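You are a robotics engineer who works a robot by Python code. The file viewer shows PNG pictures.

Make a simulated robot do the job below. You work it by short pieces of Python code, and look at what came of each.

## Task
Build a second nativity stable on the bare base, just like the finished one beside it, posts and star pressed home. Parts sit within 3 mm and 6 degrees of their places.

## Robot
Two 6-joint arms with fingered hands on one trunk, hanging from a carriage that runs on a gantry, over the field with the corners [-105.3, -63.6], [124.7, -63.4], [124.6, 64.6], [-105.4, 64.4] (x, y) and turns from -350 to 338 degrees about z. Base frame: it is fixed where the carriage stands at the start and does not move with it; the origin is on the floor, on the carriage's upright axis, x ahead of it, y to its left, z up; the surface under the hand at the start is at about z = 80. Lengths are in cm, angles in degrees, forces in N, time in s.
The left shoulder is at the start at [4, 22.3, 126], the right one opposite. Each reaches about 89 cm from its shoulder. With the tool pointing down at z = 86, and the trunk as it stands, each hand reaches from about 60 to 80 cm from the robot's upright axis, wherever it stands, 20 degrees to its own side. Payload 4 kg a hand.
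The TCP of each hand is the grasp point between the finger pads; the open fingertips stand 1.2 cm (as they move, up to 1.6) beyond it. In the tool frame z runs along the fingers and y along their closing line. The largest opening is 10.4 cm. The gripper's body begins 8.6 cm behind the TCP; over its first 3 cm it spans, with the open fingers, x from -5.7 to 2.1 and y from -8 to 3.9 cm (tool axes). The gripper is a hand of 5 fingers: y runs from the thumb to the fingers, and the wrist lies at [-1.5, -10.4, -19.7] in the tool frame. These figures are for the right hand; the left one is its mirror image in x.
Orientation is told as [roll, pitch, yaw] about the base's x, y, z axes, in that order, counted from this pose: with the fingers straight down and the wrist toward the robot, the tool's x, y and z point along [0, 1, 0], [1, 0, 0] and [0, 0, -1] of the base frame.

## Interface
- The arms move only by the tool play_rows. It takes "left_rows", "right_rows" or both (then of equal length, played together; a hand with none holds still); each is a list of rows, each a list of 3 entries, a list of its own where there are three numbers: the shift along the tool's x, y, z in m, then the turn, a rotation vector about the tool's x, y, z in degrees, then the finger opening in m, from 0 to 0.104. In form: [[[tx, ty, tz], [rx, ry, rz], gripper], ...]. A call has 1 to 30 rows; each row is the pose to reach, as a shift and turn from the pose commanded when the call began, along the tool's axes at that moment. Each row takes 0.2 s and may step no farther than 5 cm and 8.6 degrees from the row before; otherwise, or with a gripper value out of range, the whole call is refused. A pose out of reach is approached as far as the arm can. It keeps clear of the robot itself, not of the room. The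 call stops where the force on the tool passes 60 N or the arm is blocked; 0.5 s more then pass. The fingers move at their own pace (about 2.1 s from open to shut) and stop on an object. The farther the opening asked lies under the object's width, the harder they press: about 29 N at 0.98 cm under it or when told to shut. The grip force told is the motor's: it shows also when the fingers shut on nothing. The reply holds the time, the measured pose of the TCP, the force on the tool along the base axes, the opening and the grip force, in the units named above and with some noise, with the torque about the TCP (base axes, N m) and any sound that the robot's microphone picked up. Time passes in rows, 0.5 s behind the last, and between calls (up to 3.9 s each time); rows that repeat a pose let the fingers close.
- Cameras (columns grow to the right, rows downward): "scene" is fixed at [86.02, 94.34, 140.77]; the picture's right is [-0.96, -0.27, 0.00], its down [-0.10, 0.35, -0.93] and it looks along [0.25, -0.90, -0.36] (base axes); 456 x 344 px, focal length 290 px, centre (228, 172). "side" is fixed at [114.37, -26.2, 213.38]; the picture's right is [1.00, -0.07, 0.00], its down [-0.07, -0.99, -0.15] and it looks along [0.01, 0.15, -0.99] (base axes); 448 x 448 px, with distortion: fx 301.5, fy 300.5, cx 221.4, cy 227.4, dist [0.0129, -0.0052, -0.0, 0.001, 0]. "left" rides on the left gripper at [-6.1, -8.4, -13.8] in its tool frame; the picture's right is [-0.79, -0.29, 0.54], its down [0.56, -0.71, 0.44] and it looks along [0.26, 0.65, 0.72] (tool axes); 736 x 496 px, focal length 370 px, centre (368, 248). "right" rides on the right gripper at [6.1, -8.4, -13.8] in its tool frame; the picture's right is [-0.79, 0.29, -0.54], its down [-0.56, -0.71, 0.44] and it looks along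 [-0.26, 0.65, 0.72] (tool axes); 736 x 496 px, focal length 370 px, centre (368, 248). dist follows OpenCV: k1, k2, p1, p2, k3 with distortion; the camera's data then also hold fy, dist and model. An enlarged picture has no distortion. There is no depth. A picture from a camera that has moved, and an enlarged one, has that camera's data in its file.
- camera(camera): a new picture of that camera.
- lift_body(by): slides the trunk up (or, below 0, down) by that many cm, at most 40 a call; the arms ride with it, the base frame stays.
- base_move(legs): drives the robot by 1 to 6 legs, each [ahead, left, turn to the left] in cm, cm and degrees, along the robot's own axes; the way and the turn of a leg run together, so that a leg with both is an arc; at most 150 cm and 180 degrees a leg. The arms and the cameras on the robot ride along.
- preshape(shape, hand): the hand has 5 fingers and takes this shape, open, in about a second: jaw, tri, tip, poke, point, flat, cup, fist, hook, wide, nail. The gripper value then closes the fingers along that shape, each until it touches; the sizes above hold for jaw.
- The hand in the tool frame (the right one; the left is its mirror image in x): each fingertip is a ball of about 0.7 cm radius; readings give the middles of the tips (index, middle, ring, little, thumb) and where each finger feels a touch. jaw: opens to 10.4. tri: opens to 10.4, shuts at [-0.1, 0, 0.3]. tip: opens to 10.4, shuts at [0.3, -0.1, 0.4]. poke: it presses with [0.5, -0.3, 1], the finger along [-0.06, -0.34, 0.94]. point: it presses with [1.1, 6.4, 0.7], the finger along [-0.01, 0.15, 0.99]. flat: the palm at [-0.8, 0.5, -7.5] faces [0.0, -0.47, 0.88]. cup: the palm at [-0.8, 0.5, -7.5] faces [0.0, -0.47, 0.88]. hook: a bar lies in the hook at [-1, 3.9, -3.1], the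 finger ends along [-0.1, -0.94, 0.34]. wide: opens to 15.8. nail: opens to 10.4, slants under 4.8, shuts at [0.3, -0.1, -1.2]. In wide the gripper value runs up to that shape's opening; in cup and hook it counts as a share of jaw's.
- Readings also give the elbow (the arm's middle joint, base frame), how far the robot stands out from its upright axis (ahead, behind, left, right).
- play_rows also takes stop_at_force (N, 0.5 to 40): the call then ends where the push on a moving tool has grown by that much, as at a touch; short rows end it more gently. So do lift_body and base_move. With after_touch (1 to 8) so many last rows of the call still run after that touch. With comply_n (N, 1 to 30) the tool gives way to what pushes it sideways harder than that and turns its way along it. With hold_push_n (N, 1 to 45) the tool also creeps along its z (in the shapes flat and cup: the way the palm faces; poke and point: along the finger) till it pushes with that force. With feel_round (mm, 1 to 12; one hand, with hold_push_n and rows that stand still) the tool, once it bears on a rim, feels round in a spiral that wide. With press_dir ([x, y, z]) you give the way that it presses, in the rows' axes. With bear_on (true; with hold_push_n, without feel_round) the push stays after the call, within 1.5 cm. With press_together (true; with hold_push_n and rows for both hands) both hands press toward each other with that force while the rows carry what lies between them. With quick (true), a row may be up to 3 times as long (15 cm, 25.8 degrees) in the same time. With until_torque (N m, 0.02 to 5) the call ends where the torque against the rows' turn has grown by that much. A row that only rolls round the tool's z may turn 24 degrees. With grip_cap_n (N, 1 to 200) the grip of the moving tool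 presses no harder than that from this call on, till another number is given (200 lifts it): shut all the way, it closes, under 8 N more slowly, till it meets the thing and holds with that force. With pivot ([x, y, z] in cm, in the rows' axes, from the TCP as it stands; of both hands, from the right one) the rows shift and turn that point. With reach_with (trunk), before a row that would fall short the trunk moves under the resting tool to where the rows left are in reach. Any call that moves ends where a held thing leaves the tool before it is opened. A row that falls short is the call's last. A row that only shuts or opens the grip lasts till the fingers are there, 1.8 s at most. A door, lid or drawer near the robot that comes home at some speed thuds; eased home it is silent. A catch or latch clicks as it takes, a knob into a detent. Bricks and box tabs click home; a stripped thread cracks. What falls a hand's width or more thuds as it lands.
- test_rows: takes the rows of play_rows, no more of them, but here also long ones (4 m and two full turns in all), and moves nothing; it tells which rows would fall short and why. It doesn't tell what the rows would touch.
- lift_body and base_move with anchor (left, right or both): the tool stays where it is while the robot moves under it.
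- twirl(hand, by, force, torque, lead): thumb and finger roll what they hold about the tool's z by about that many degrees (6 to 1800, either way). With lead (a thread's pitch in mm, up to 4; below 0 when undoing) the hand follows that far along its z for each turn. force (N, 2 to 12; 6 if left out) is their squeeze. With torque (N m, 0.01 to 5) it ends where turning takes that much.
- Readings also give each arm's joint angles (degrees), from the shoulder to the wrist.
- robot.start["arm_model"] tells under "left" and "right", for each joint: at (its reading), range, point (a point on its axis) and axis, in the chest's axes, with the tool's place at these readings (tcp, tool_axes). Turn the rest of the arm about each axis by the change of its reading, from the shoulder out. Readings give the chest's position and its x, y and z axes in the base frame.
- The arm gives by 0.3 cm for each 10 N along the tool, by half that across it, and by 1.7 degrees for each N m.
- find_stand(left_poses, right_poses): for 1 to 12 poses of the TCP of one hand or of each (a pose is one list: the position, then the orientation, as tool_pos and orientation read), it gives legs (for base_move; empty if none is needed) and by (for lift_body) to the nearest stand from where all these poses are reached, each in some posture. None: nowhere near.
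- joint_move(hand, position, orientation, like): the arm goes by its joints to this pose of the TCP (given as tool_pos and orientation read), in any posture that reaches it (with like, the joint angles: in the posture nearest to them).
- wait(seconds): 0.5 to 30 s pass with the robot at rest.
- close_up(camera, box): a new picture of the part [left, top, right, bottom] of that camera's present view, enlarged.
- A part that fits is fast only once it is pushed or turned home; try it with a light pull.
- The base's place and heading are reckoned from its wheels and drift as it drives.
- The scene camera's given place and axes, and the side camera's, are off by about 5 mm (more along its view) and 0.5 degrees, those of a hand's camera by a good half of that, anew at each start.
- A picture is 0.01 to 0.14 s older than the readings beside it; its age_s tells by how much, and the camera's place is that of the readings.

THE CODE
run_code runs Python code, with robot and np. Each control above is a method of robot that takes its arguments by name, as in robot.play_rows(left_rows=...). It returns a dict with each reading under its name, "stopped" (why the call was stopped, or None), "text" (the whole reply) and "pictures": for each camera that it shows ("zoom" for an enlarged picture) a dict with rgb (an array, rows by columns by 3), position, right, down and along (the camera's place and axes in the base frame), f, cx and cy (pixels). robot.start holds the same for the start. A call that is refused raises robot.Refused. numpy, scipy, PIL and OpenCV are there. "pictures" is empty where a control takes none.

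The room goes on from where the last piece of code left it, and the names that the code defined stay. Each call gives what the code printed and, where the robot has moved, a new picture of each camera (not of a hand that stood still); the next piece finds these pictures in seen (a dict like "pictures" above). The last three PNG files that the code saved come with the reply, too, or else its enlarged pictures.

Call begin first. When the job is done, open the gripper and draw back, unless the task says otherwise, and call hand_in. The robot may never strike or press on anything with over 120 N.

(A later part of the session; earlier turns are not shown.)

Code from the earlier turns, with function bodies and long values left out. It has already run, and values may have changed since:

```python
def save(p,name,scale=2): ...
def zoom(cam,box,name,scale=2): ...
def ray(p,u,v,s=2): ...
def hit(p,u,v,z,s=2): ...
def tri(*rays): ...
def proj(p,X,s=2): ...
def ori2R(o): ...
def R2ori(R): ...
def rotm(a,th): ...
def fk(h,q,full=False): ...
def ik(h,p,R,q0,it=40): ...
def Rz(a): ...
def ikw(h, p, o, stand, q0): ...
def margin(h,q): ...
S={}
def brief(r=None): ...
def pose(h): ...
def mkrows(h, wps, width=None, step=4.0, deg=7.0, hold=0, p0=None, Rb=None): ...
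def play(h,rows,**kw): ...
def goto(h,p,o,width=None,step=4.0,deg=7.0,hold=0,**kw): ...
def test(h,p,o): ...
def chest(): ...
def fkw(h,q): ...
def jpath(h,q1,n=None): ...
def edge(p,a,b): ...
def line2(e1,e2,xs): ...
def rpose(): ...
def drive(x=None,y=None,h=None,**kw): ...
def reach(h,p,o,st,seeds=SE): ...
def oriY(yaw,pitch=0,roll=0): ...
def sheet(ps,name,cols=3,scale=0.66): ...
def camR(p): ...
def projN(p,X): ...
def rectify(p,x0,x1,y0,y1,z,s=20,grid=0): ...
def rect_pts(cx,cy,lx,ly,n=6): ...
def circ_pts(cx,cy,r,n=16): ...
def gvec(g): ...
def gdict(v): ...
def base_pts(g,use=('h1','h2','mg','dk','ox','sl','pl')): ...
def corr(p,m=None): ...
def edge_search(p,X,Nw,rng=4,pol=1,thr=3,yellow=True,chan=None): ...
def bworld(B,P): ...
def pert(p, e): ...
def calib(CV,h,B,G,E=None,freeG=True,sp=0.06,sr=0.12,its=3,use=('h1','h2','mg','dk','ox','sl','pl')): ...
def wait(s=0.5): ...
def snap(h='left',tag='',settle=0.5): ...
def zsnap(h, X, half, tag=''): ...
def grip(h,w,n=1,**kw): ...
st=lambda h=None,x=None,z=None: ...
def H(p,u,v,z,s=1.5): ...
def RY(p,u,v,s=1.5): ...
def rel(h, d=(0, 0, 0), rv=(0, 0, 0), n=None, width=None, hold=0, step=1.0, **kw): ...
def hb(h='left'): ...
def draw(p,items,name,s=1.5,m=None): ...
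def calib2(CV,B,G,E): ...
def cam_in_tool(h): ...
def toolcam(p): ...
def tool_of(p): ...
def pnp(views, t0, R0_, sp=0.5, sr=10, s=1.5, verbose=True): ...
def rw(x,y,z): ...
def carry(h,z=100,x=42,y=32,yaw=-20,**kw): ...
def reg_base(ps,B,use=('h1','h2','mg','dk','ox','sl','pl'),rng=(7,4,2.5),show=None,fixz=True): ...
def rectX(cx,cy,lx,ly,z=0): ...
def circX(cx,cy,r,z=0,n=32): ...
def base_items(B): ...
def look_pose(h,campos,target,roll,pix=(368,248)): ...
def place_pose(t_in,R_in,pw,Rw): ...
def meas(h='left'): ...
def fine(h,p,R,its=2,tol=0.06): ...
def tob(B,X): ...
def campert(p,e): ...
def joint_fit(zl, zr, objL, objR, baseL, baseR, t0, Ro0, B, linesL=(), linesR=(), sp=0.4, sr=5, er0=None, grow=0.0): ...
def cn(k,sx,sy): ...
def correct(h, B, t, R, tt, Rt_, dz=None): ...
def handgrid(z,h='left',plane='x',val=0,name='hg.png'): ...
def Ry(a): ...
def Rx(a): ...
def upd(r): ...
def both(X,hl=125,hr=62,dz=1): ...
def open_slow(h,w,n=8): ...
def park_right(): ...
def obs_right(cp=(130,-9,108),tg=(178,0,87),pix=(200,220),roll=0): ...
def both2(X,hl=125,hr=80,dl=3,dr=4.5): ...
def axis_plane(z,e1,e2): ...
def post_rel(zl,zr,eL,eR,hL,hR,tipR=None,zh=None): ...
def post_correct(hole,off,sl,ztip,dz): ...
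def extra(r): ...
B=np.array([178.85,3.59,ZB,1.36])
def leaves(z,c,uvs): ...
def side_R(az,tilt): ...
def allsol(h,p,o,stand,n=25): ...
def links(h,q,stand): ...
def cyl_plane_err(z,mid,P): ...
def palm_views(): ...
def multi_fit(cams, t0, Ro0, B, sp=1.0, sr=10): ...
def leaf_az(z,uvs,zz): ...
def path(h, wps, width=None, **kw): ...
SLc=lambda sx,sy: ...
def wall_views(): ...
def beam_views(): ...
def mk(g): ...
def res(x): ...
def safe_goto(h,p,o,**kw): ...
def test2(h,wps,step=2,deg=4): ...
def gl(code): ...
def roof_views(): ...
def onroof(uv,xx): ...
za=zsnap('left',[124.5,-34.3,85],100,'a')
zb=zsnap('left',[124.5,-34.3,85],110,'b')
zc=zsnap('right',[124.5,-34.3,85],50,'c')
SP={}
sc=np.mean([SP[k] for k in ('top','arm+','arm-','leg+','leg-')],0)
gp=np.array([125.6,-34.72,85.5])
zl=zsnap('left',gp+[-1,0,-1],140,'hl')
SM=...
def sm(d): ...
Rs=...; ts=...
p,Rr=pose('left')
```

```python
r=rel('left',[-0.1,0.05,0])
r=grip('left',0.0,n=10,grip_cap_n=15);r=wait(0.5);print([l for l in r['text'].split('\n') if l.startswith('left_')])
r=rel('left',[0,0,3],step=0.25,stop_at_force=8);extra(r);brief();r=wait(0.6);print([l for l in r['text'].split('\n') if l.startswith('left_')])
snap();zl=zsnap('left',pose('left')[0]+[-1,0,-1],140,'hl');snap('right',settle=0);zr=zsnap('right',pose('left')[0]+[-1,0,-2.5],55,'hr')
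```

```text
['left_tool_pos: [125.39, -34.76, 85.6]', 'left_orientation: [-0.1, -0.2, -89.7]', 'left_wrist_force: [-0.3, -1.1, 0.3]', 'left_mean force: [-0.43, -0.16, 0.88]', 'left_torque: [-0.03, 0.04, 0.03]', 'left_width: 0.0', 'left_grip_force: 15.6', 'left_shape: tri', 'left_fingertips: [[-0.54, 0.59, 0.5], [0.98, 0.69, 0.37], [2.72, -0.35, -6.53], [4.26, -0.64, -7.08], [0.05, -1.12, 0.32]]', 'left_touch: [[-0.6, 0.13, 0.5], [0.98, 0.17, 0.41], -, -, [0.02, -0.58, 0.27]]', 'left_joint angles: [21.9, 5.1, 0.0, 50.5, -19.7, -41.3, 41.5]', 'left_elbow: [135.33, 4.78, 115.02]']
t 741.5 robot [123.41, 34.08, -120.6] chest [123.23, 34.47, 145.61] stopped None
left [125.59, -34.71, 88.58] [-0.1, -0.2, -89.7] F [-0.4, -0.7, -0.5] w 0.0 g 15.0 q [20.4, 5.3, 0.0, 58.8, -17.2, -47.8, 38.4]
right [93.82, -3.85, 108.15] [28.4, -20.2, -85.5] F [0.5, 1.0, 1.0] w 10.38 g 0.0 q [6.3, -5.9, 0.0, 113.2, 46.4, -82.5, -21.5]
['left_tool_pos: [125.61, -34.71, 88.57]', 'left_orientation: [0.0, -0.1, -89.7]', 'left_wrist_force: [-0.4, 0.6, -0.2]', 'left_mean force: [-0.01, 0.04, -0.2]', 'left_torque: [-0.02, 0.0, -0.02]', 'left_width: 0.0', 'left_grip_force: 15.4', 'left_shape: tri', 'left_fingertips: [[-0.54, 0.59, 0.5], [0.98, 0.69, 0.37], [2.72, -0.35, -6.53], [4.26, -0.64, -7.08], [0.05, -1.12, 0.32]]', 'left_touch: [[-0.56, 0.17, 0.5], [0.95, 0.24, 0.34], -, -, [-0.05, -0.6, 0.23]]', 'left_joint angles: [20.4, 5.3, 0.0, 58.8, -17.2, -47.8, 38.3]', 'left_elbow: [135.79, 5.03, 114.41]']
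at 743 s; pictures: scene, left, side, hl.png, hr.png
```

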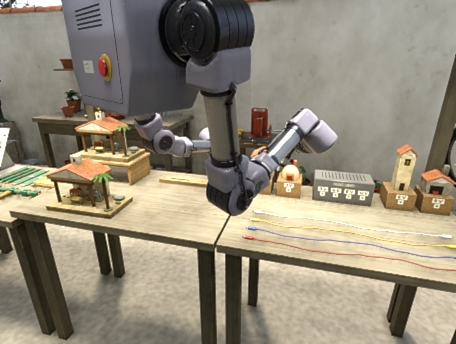

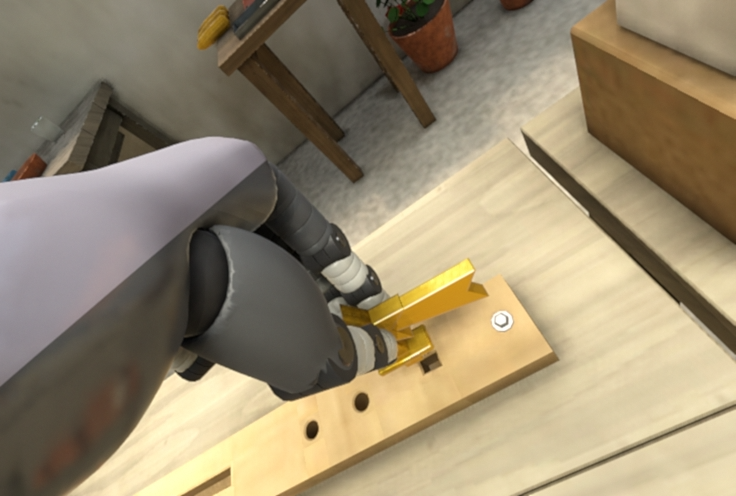

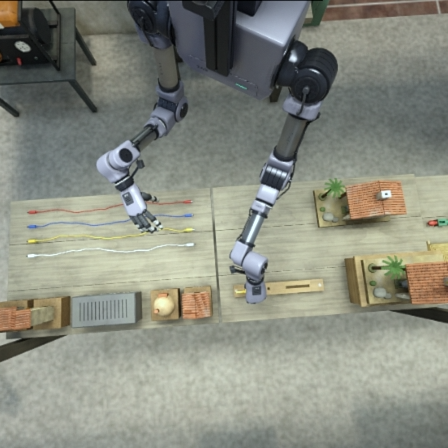

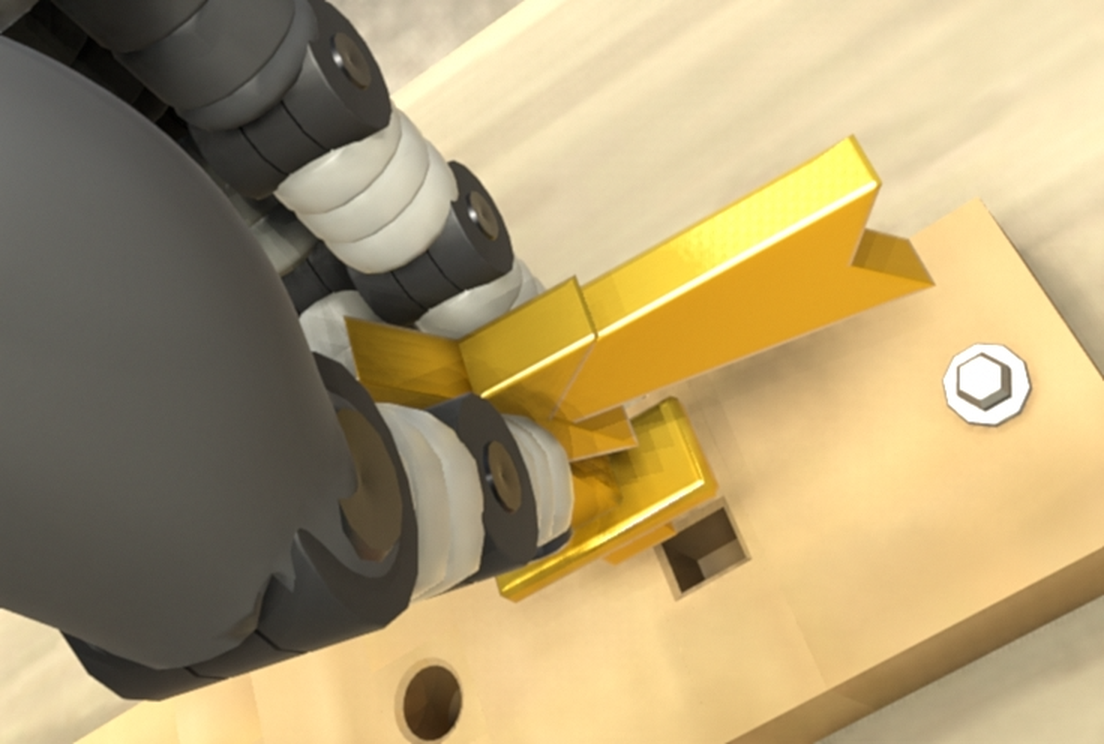

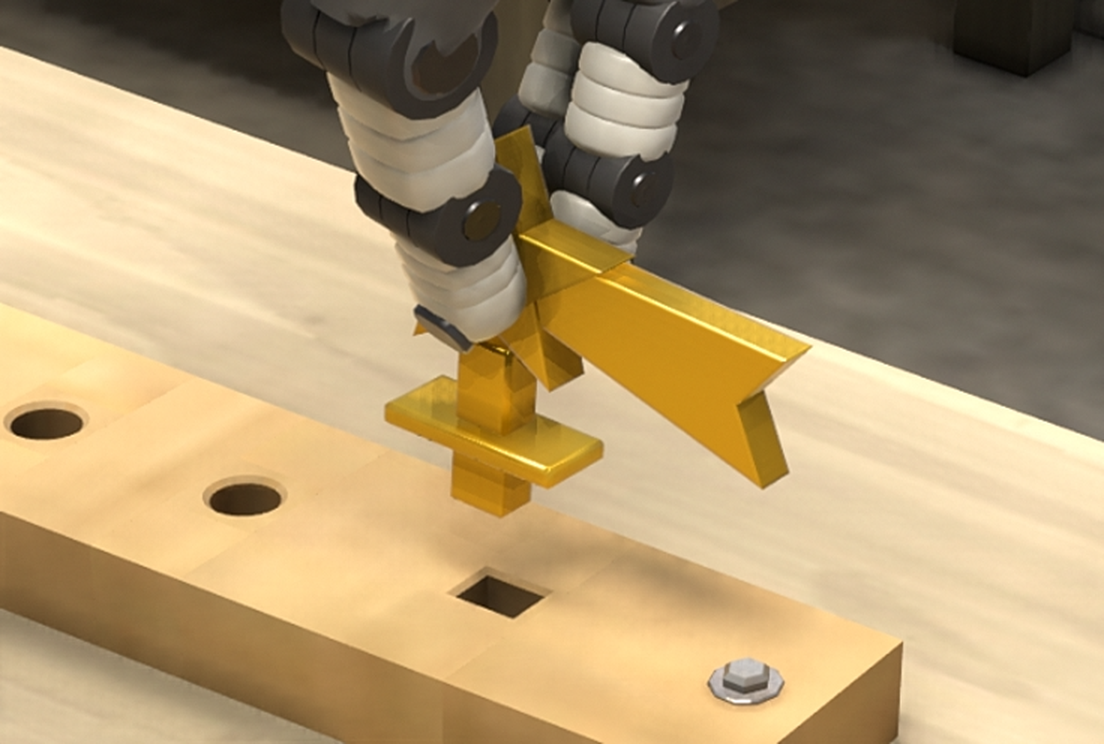

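```python
oL=sm({'topb':(346,317),'arm-':(597,337),'arm-b':(576,277),'leg-':(637,446),'tu':(880,184),'tub':(853,134),'tl':(935,284),'fl-':(718,495),'fl+':(515,602)})
oR=sm({'topb':(530,125),'arm-':(601,272),'arm-b':(632,259),'leg-':(548,391),'leg-b':(584,375),'leg+':(413,335),'tu':(785,362),'tub':(812,348),'tl':(762,489),'tlb':(790,473),'fl+':(385,419),'fl-':(548,488)})
B0_=np.array([0,0,0,0.])
ts,Rs,xs=multi_fit([dict(z=zl,obj=oL,sd=(0.02,0.02)),dict(z=zr,obj=oR,sd=(0.5,0.5))],np.array([125.7,-34.4,84.7]),np.eye(3),B0_)
p,Rr=pose('left');t_in=Rr.T@(ts-p);R_in=Rr.T@Rs;print('t_in',t_in)
ql=campert(zl,xs[6:12]);qr=campert(zr,xs[12:18])
for a,b in [((676,531),(500,517)),((617,565),(451,496))]:
    X,e=tri(ray(ql,*a,1.5),ray(qr,*b,1.5));print(np.round(Rs.T@(X-ts),2),e)
```

```text
res [ 0.  1. -0. -1. -1.  1. -0. -2.  1. -1. -0.  1.  0.  1. -0. -1. -0. -0. -1.  2.  0.  1.  3. -3.  1.  0. -1. -2.  1. -1.  1. -0.  1. -2.  0.  1. -1.
  0. -1.  1. -2.  1.]
cams [[ 0.    0.    0.    0.   -0.    0.  ]
 [ 0.28 -0.22 -0.32 -0.02 -0.3  -0.24]]
obj [125.75 -34.38  84.78] rot [ 2.52 -1.73 -1.07] sd [0.03 0.03 0.05 0.29 0.23 0.24]
t_in [ 0.14 -0.34  3.79]
[-0.49  0.33 -1.14] [0.02, 0.02]
[ 0.45  0.37 -1.11] [0.01, 0.01]
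at 743 s; pictures: none, as the robot has not moved
```

```python
r=safe_goto('left',[126,-31,100],[0,0,-92],step=1.5)
r=safe_goto('left',rw(52,30,113),[0,0,rpose()[2]-12],step=2,deg=4);brief()
r=drive(h=-72);brief()
th=np.array([-0.09,-5.02,20.77]);thw=bworld(B,th)
pt,Rt=place_pose(t_in,R_in,thw+[0,0,3.3],Rz(B[3]));print(pt,R2ori(Rt))
r=safe_goto('left',pt+[0,0,2.5],Rt,step=1.5,deg=3)
r=safe_goto('left',pt,Rt,step=0.6,stop_at_force=3)
r=obs_right(cp=(134,-10,112),tg=thw+[0,0,1],pix=(170,190));brief()
def star_views():
    c=thw+[0,0,2.2]
    snap();zl=zsnap('left',c+[-1.2,0,1.0],150,'hl');snap('right',settle=0);zr=zsnap('right',c+[-1,0,0.5],62,'hr');return zl,zr
zl,zr=star_views()
```

```text
t 747.5 robot [123.41, 34.08, -120.6] chest [123.22, 34.49, 145.61] stopped None
left [122.45, -25.62, 113.2] [0.0, 0.3, -132.4] F [0.0, 0.2, -0.6] w 0.0 g 14.9 q [17.0, 12.2, 0.0, 116.3, 18.6, -95.9, -3.4]
right [93.81, -3.83, 108.14] [28.4, -20.1, -85.5] F [0.6, 0.9, 0.1] w 10.38 g 0.0 q [6.3, -5.9, 0.0, 113.2, 46.4, -82.5, -21.5]
drive -> [123.23  34.47 -72.18] None
t 750.2 robot [123.2, 34.36, -72.0] chest [123.23, 34.47, 145.61] stopped None
left [167.6, -6.17, 113.1] [-0.1, 0.3, -84.0] F [-0.1, -0.5, -1.0] w 0.0 g 14.9 q [17.1, 12.2, 0.0, 116.3, 18.7, -95.9, -3.3]
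right [132.42, -13.06, 108.11] [28.3, -20.2, -37.2] F [0.2, 0.6, 0.1] w 10.38 g 0.0 q [6.3, -5.9, 0.0, 113.2, 46.4, -82.5, -21.5]
[178.86  -1.6  109.75] [ -1.77  -2.6  -87.23]
Traceback (most recent call last):
  File "code198", line 8, in <module>
    r=obs_right(cp=(134,-10,112),tg=thw+[0,0,1],pix=(170,190));brief()
  File "code76", line 5, in obs_right
    pR,RR=look_pose('right',np.array(cp,float),tg,roll,pix=pix);return safe_goto('right',pR,RR)
                                                                       ~~~~~~~~~^^^^^^^^^^^^^^^
  File "code175", line 3, in safe_goto
    if 'every row is in reach' not in t: raise RuntimeError('SKIP %s %s %s'%(p,o,t[:200]))
                                         ^^^^^^^^^^^^^^^^^^^^^^^^^^^^^^^^^^^^^^^^^^^^^^^^^
RuntimeError: SKIP [148.38 -14.89 103.85] [[ 0.16  0.73  0.67]
 [ 0.84 -0.46  0.29]
 [ 0.51  0.52 -0.69]] right hand would fall short: row 1, 2 (row 1: the arm would meet the robot's body; short by 2.3 cm and 2.0 degrees; another posture of the arm reaches the last pose; with reach_with the robot looks fo
at 754 s; pictures: scene, right, left, side
```

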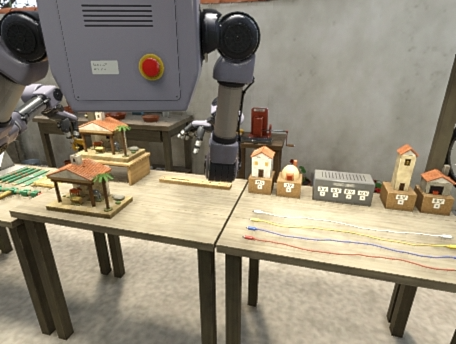

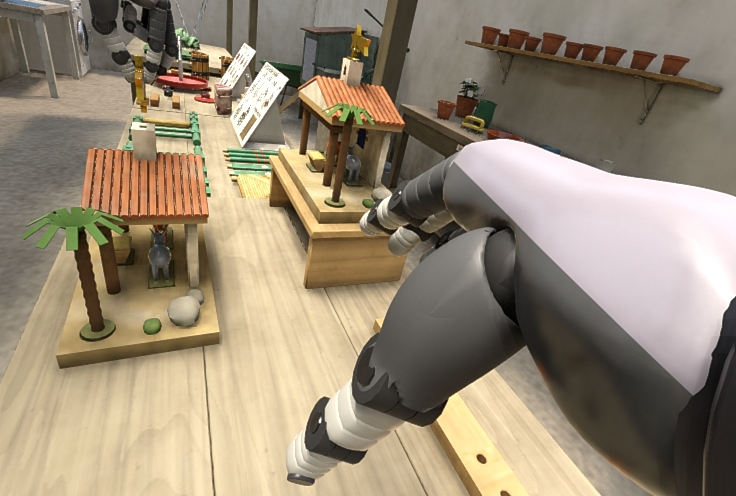

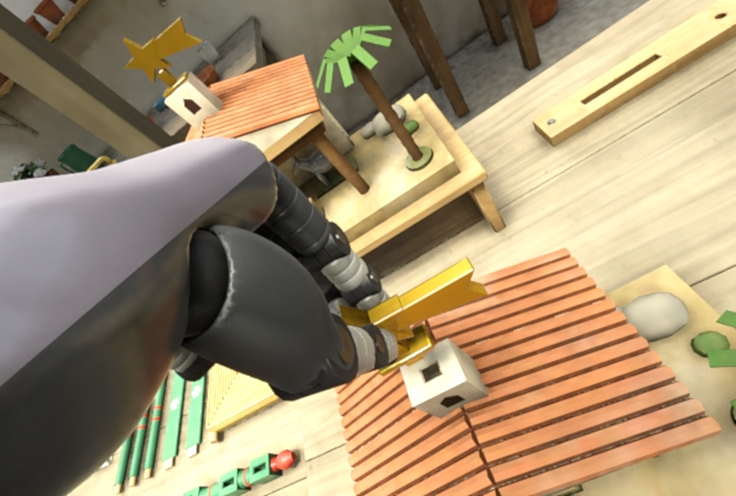

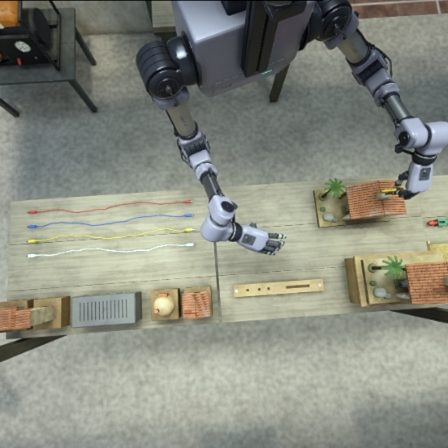

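```python
for cp,pix in [((131,-14,111),(130,180)),((129,-14,112),(130,170)),((127,-12,113),(130,160))]:
    pR,RR=look_pose('right',np.array(cp,float),thw+[0,0,1],0,pix=pix)
    if 'every row' in test('right',pR,RR): r=safe_goto('right',pR,RR);print(cp);break
brief()
def star_views():
    c=thw+[0,0,2.2]
    snap();zl=zsnap('left',c+[-1.2,0,1.0],150,'hl');snap('right',settle=0);zr=zsnap('right',c+[-1,0,0.5],66,'hr');return zl,zr
zl,zr=star_views()
```

```text
(131, -14, 111)
t 755.3 robot [123.2, 34.36, -72.0] chest [123.23, 34.48, 145.61] stopped None
left [178.85, -1.74, 109.68] [-1.9, -2.8, -87.3] F [0.6, -0.2, -0.3] w 0.0 g 14.9 q [6.8, 41.9, 0.0, 108.0, 48.2, -70.2, -1.9]
right [145.29, -18.91, 103.25] [36.9, -32.2, -32.4] F [1.0, -1.2, 0.7] w 10.38 g 0.1 q [25.7, -9.4, 0.0, 69.3, 65.5, -67.9, -47.5]
at 756 s; pictures: scene, right, side, hl.png, hr.png
```

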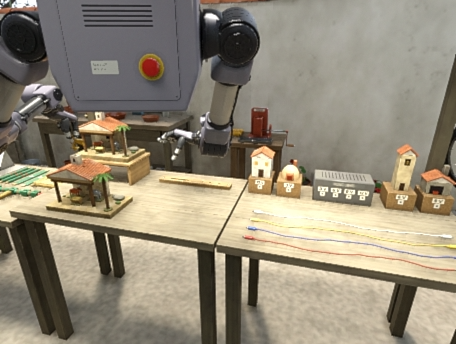

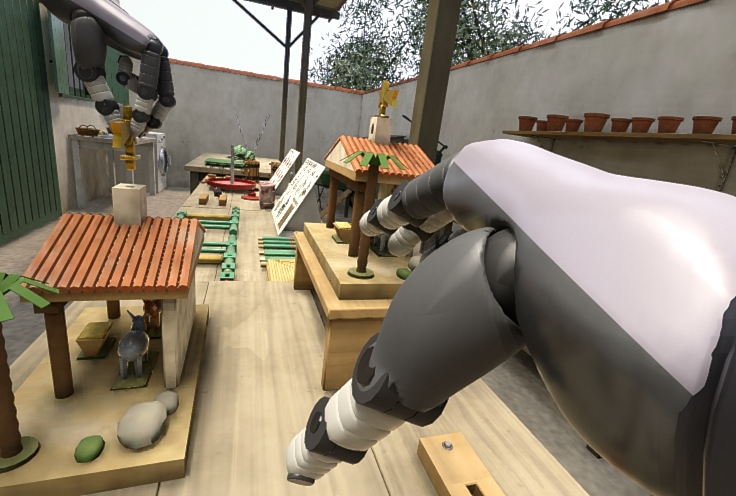

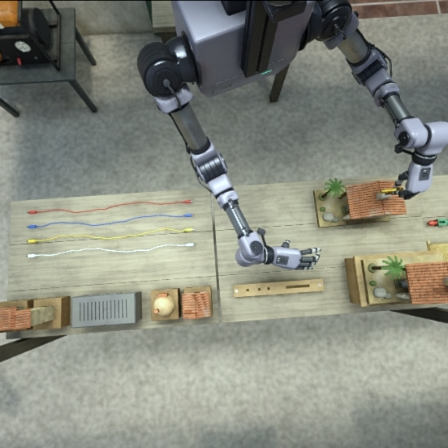

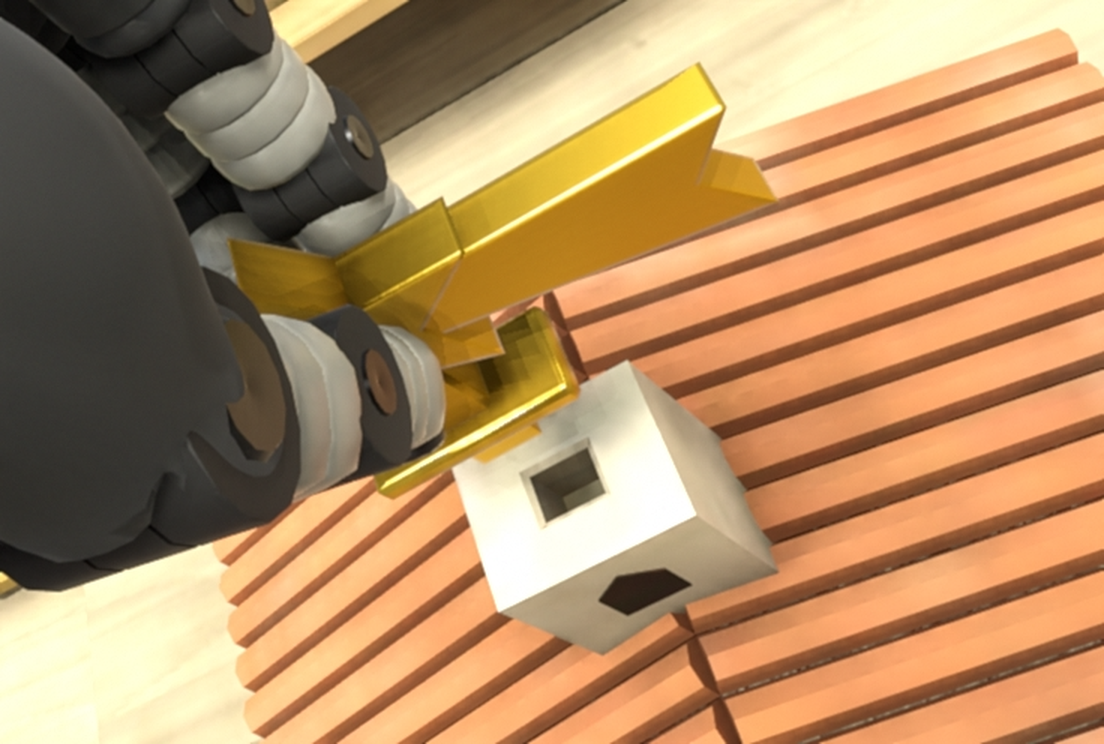

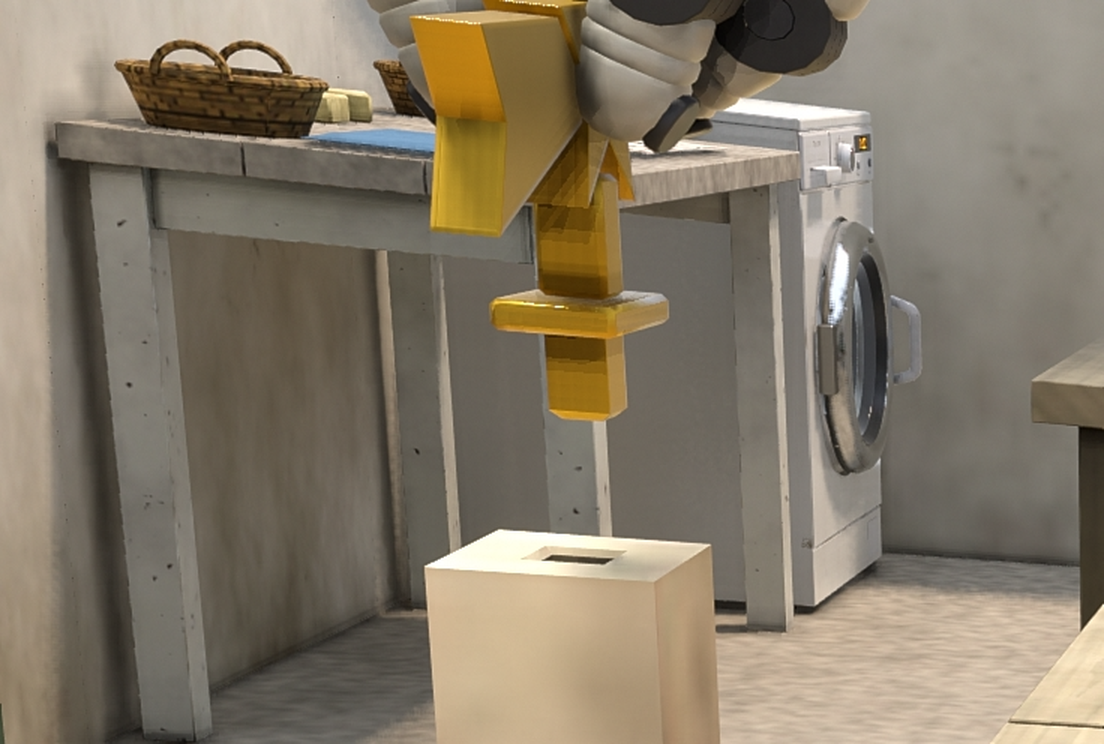

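```python
SM.update({'p-+':(-0.47,0.35,-1.12),'p++':(0.47,0.35,-1.12),'p--':(-0.47,-0.35,-1.12),'p+-':(0.47,-0.35,-1.12),'fl-b':(-1.55,-0.68,0),'fl+b':(1.55,-0.68,0)})
def tw(d,hx=1.7,hy=1.3): return [(tuple(th+[hx*(1 if k[0]=='+' else -1),hy*(1 if k[1]=='+' else -1),0]),v) for k,v in d.items()]
bL=tw({'--':(628,361),'-+':(697,516),'++':(498,611),'+-':(452,468)})+tw({'--':(588,438),'-+':(610,494),'++':(543,528),'+-':(521,474)},0.63,0.49)
oL=sm({'topb':(230,239),'arm-':(463,253),'arm-b':(442,198),'leg-':(503,353),'tu':(724,108),'tub':(699,63),'tl':(777,200),'fl-':(579,392),'fl+':(392,499),'p-+':(541,431),'p++':(487,463)})
bR=tw({'-+':(425,568),'--':(654,582),'+-':(711,544),'++':(499,529)})+tw({'-+':(521,559),'--':(607,565),'+-':(627,551),'++':(545,546)},0.63,0.49)
oR=sm({'tu':(411,17),'tub':(481,24),'tl':(431,231),'tlb':(500,237),'leg-':(527,203),'leg-b':(589,208),'p-+':(549,412),'p--':(610,418),'p+-':(627,408),'fl-':(493,330),'fl-b':(613,339),'fl+b':(668,320)})
t,R,x=multi_fit([dict(z=zl,obj=oL,base=bL,sd=(0.15,0.25)),dict(z=zr,obj=oR,base=bR,sd=(0.5,0.4))],th+[0,0,3.3],np.eye(3),B)
print('peg tip - hole',t+R@[0,0,-1.12]-th)
```

```text
res [  0.  -1.  -0.  -0.   0.   0.   0.  -1.  -0.  -1.  -2.  -0.   1.   0.   1.   5.   2.  -0.   0.   3.   0.   0.  -1.   1.  -2.  -1.   2.   1.  -3.
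 -11.  -0.   0.   2.   2.  -2.   3.  -1.  -1.   1.  -0.   0.   0.   1.   0.  -1.   1.  -9.  -1.   0.   1.   2.  -2.   2.  -3.   2.   1.   1.  -2.
   3.  -1.   3.   2.   1.  -0.  -0.   1.  -1.   0.  -0.   1.  -1.   1.  -3.   0.  -0.   0.   0.  -0.]
cams [[ 0.09 -0.14 -0.06  0.24  0.07  0.14]
 [ 0.27  0.05 -0.4  -0.19  0.14 -0.07]]
obj [-0.16 -5.32 23.91] rot [-0.26  1.05 -0.01] sd [0.02 0.01 0.02 0.27 0.22 0.24]
peg tip - hole [-0.09 -0.31  2.02]
at 756 s; pictures: none, as the robot has not moved
```

```python
r=correct('left',B,t,R,th,np.eye(3),dz=0)
r=rel('left',[0,0,-1.6],step=0.25,stop_at_force=2.5);brief()
def star_views():
    c=thw+[0,0,1.2]
    snap();zl=zsnap('left',c+[-1.2,0,1.0],140,'hl');snap('right',settle=0);zr=zsnap('right',c+[-1,0,0.8],66,'hr');return zl,zr
zl,zr=star_views()
```

```text
t 758.3 robot [123.2, 34.36, -72.0] chest [123.23, 34.47, 145.61] stopped None
left [178.73, -1.38, 107.96] [-1.0, -2.0, -87.3] F [-0.1, 0.1, -0.7] w 0.0 g 15.0 q [6.1, 40.0, 0.0, 106.8, 45.9, -69.8, -3.5]
right [145.27, -18.92, 103.21] [36.9, -32.2, -32.6] F [0.0, -0.2, -0.5] w 10.38 g 0.1 q [25.5, -9.4, 0.0, 69.5, 65.4, -67.7, -47.4]
at 759 s; pictures: scene, left, side, hl.png, hr.png
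```

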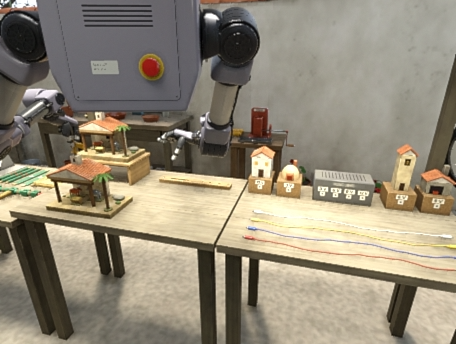

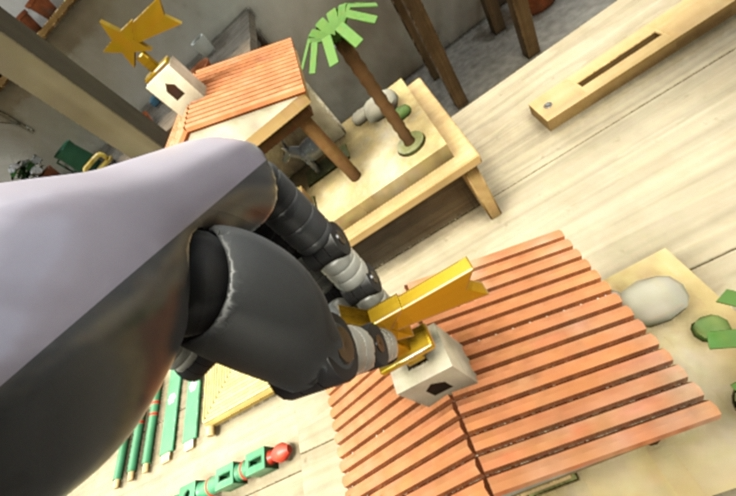

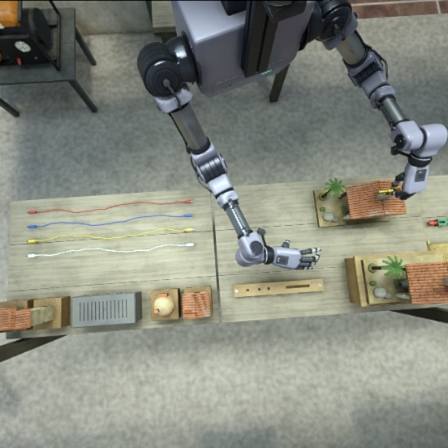

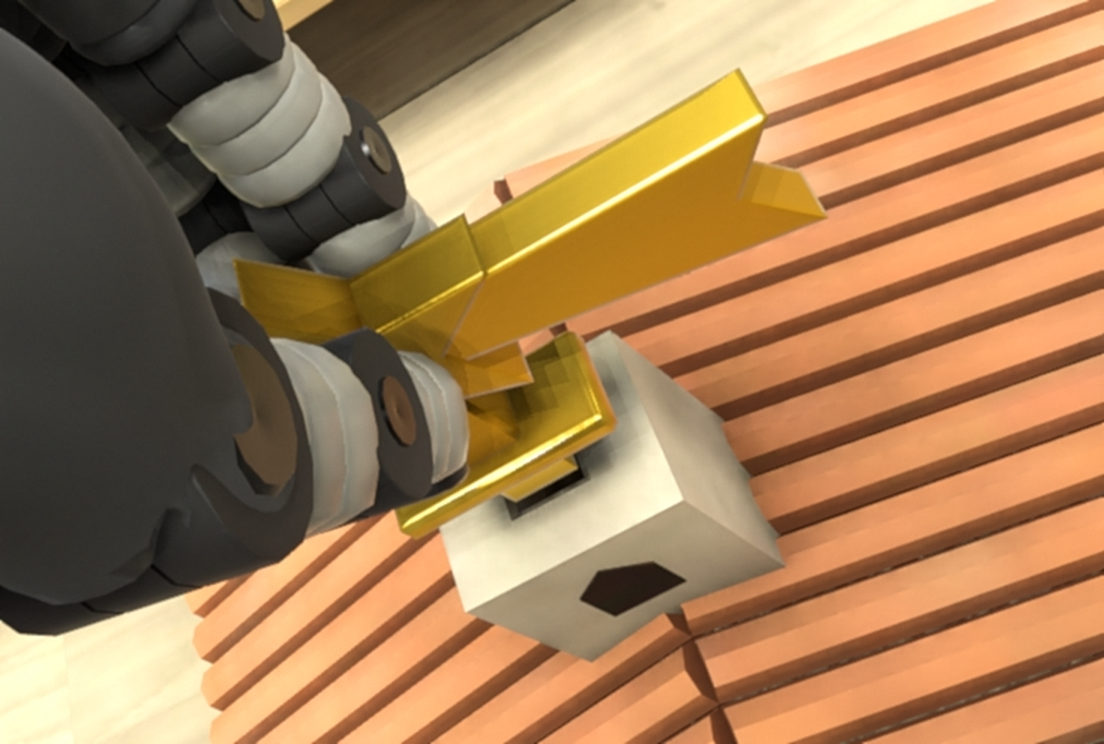

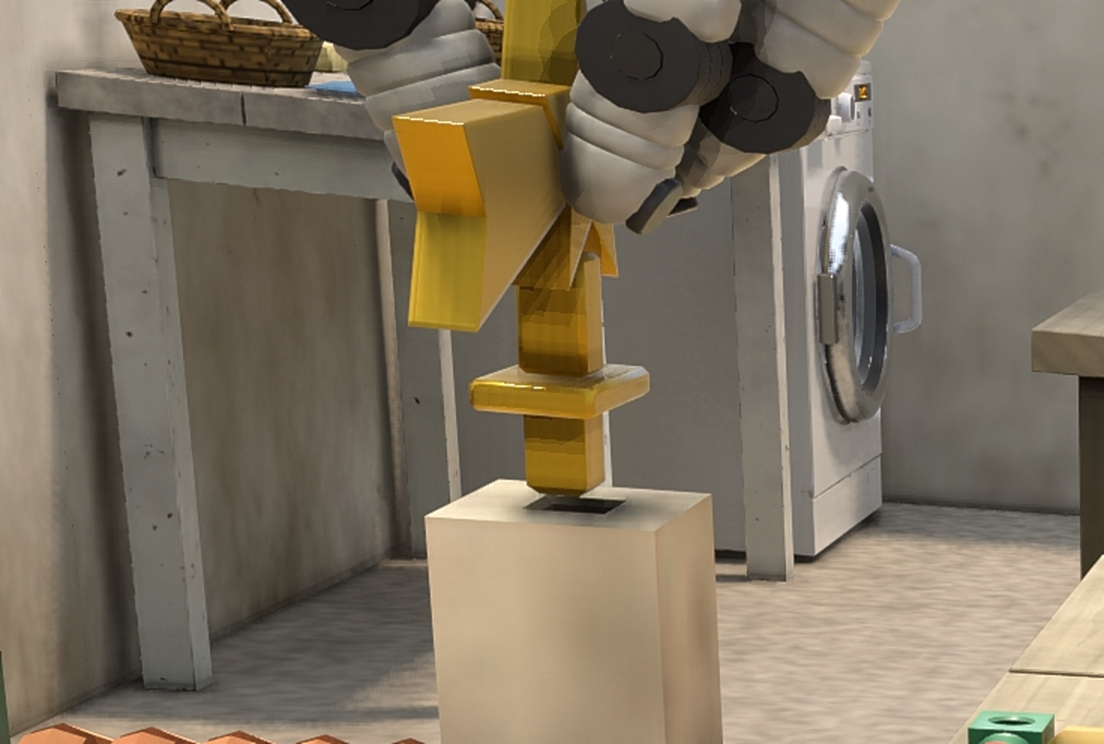

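```python
bL=tw({'--':(610,331),'-+':(684,502),'++':(466,611)})+tw({'-+':(587,479),'++':(513,522)},0.63,0.49)
oL=sm({'topb':(235,260),'arm-':(486,274),'arm-b':(464,214),'leg-':(533,382),'tu':(767,117),'tub':(739,68),'tl':(827,216),'fl-':(615,427),'fl+':(413,539),'p-+':(577,466),'p++':(518,501)})
bR=tw({'-+':(425,517),'--':(655,531),'+-':(712,493),'++':(499,479)})+tw({'-+':(522,509),'--':(607,515),'+-':(628,500)},0.63,0.49)
oR=sm({'tu':(392,117),'tub':(463,124),'tl':(409,325),'tlb':(479,332),'leg-b':(570,290),'p-+':(526,487),'p--':(588,493),'p+-':(605,483),'fl-':(471,408),'fl-b':(593,419),'fl+b':(649,394)})
t,R,x=multi_fit([dict(z=zl,obj=oL,base=bL,sd=(0.15,0.25)),dict(z=zr,obj=oR,base=bR,sd=(0.5,0.4))],th+[0,0,1.4],np.eye(3),B)
print('peg tip - hole',t+R@[0,0,-1.12]-th)
```

```text
res [ 0. -0. -0.  0. -0.  1. -1. -1. -0. -2. -0. -0.  1.  0.  2.  2.  3.  0. -2.  3. -1. -0. -1. -0. -2. -3. -1.  0.  3.  1. -1. -1.  1. -1. -1. -1.  1.
  1. -2.  0. -1.  1.  2. -0.  0. -2.  1. -1.  1.  1.  0. -0.  0.  0.  0.  0.  0.  1. -0.  1.  0.  0. -1.  0. -2. -0. -0.  1.]
cams [[ 0.15 -0.1  -0.01 -0.02  0.07 -0.08]
 [ 0.09  0.03 -0.09 -0.21  0.12  0.01]]
obj [-0.19 -4.98 22.18] rot [0.67 0.93 0.11] sd [0.02 0.01 0.01 0.26 0.22 0.24]
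peg tip - hole [-0.12  0.05  0.29]
at 759 s; pictures: none, as the robot has not moved
```

```python
p_before=pose('left')[0]
r=correct('left',B,t,R,th,np.eye(3),dz=0);print(pose('left')[0]-p_before);z0=pose('left')[0][2]
r=rel('left',[0,0,-0.8],step=0.08,hold=1,stop_at_force=3);extra(r);brief();print('down',z0-pose('left')[0][2])
zl,zr=star_views();print([l for l in wait(0.6)['text'].split('\n') if 'left_mean' in l or 'left_torque' in l])
```

```text
[ 0.    0.   -0.01]
t 761.8 robot [123.2, 34.36, -72.0] chest [123.23, 34.47, 145.61] stopped None
left [178.89, -1.51, 107.23] [0.1, -2.8, -87.4] F [0.3, 0.5, -0.1] w 0.0 g 14.9 q [5.0, 39.2, 0.0, 106.9, 44.1, -68.2, -4.2]
right [145.27, -18.92, 103.21] [36.9, -32.2, -32.6] F [0.2, 0.3, -0.8] w 10.38 g 0.0 q [25.5, -9.4, 0.0, 69.5, 65.4, -67.7, -47.4]
down 0.7199999999999989
['left_mean force: [-0.15, 0.07, -0.42]', 'left_torque: [0.05, 0.02, -0.02]']
at 763 s; pictures: scene, left, side, hl.png, hr.png
```

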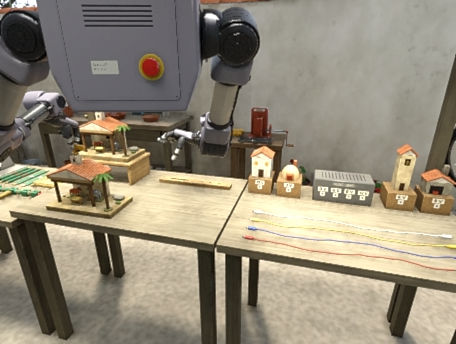

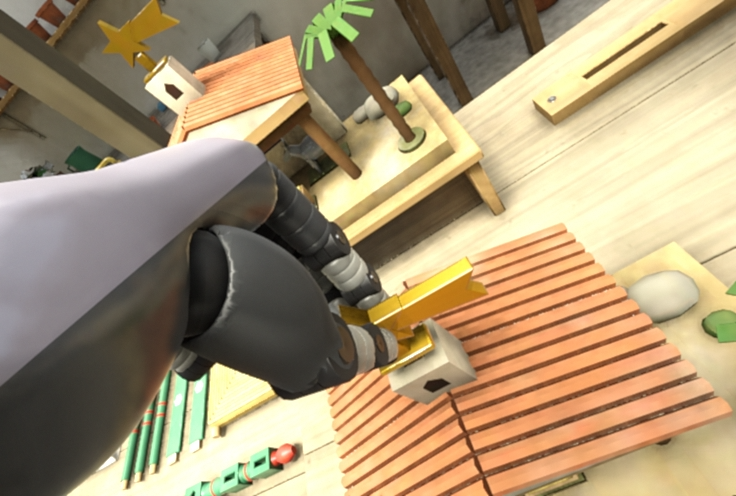

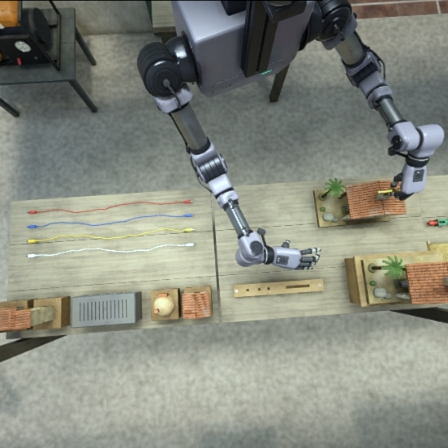

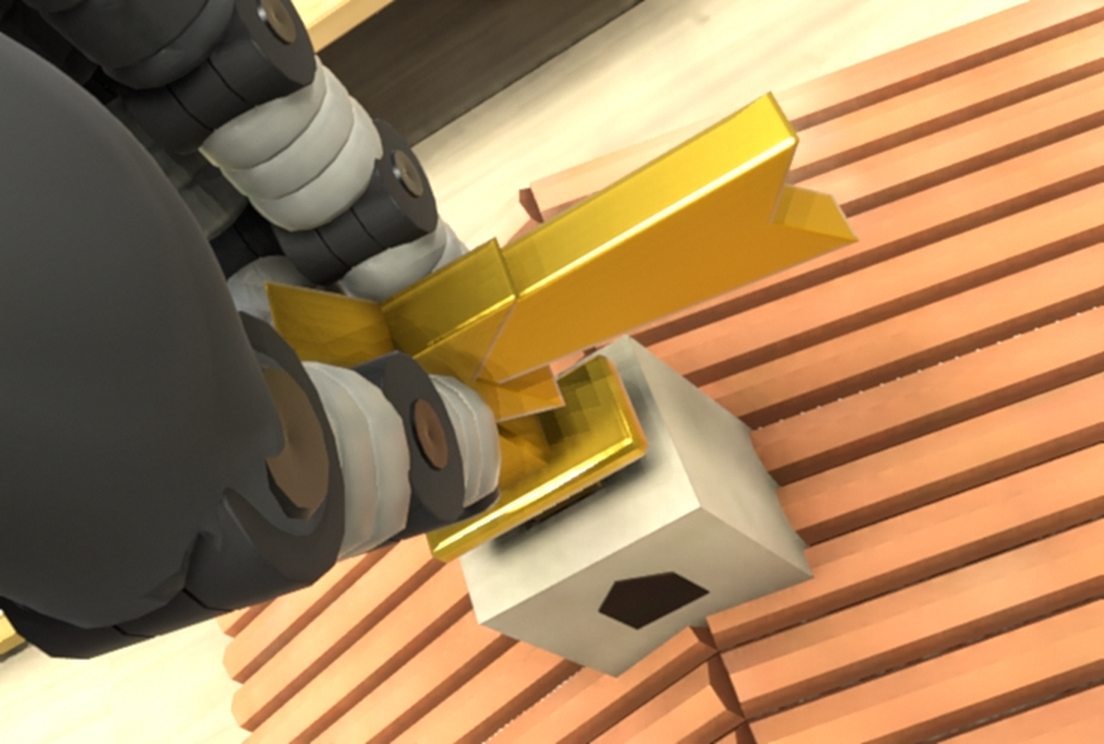

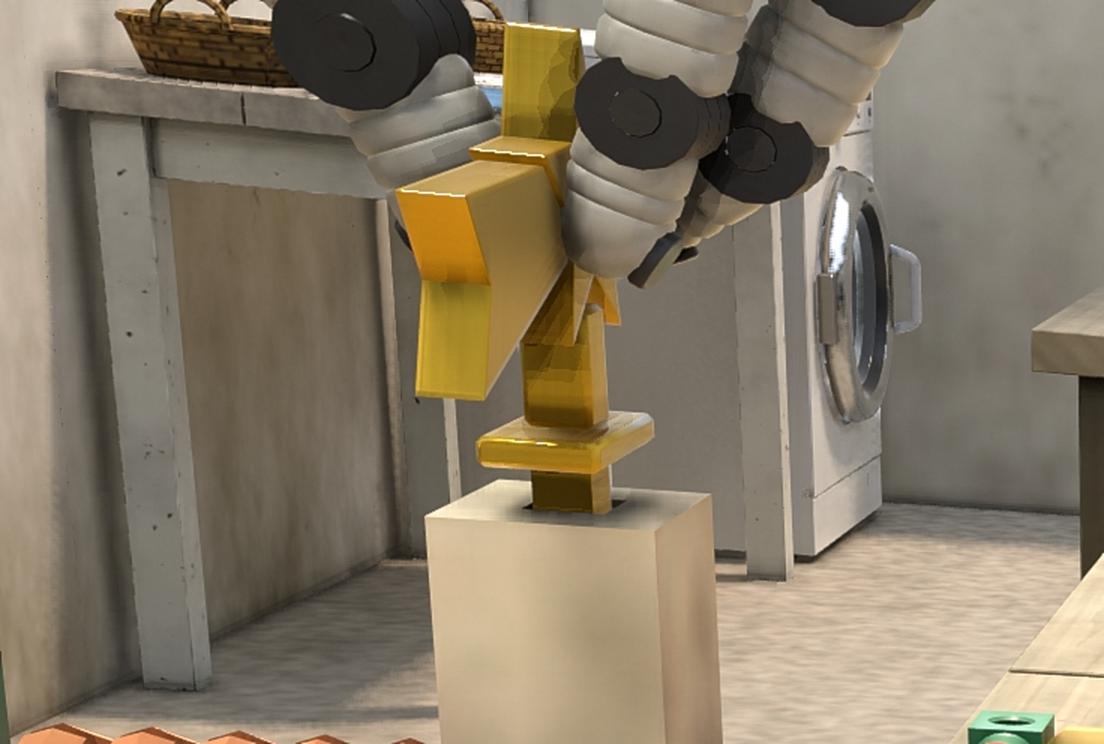

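```python
z0=pose('left')[0][2]
for i in range(5):
    r=rel('left',[0,0,-0.24],step=0.08,hold=2,stop_at_force=12);extra(r)
    print('down',round(z0-pose('left')[0][2],2),S['left_wrist_force'],r['stopped'],[l for l in r['text'].split('\n') if 'heard' in l or 'left_mean' in l])
    if r['stopped'] or S['left_wrist_force'][2]>9: break
zl,zr=star_views();print([l for l in wait(0.6)['text'].split('\n') if 'left_mean' in l or 'left_torque' in l])
```

```text
down 0.2 [-0.7, -0.2, -0.5] None ['left_mean force: [0.24, -0.29, 0.3]']
down 0.5 [-0.2, 0.2, -0.5] None ['left_mean force: [0.07, 0.22, 0.01]']
down 0.77 [-0.1, -0.3, 0.3] None ['left_mean force: [0.19, -0.28, -0.27]']
  >> heard: snap
down 0.81 [-0.2, 0.5, 4.1] None ['left_mean force: [-0.37, 1.27, 4.36]', 'heard: snap']
down 0.84 [-2.0, 1.4, 8.0] None ['left_mean force: [-1.05, 1.0, 8.22]']
['left_mean force: [-1.07, 1.08, 8.4]', 'left_torque: [0.02, 0.03, -0.02]']
at 770 s; pictures: scene, left, side, hl.png, hr.png
```

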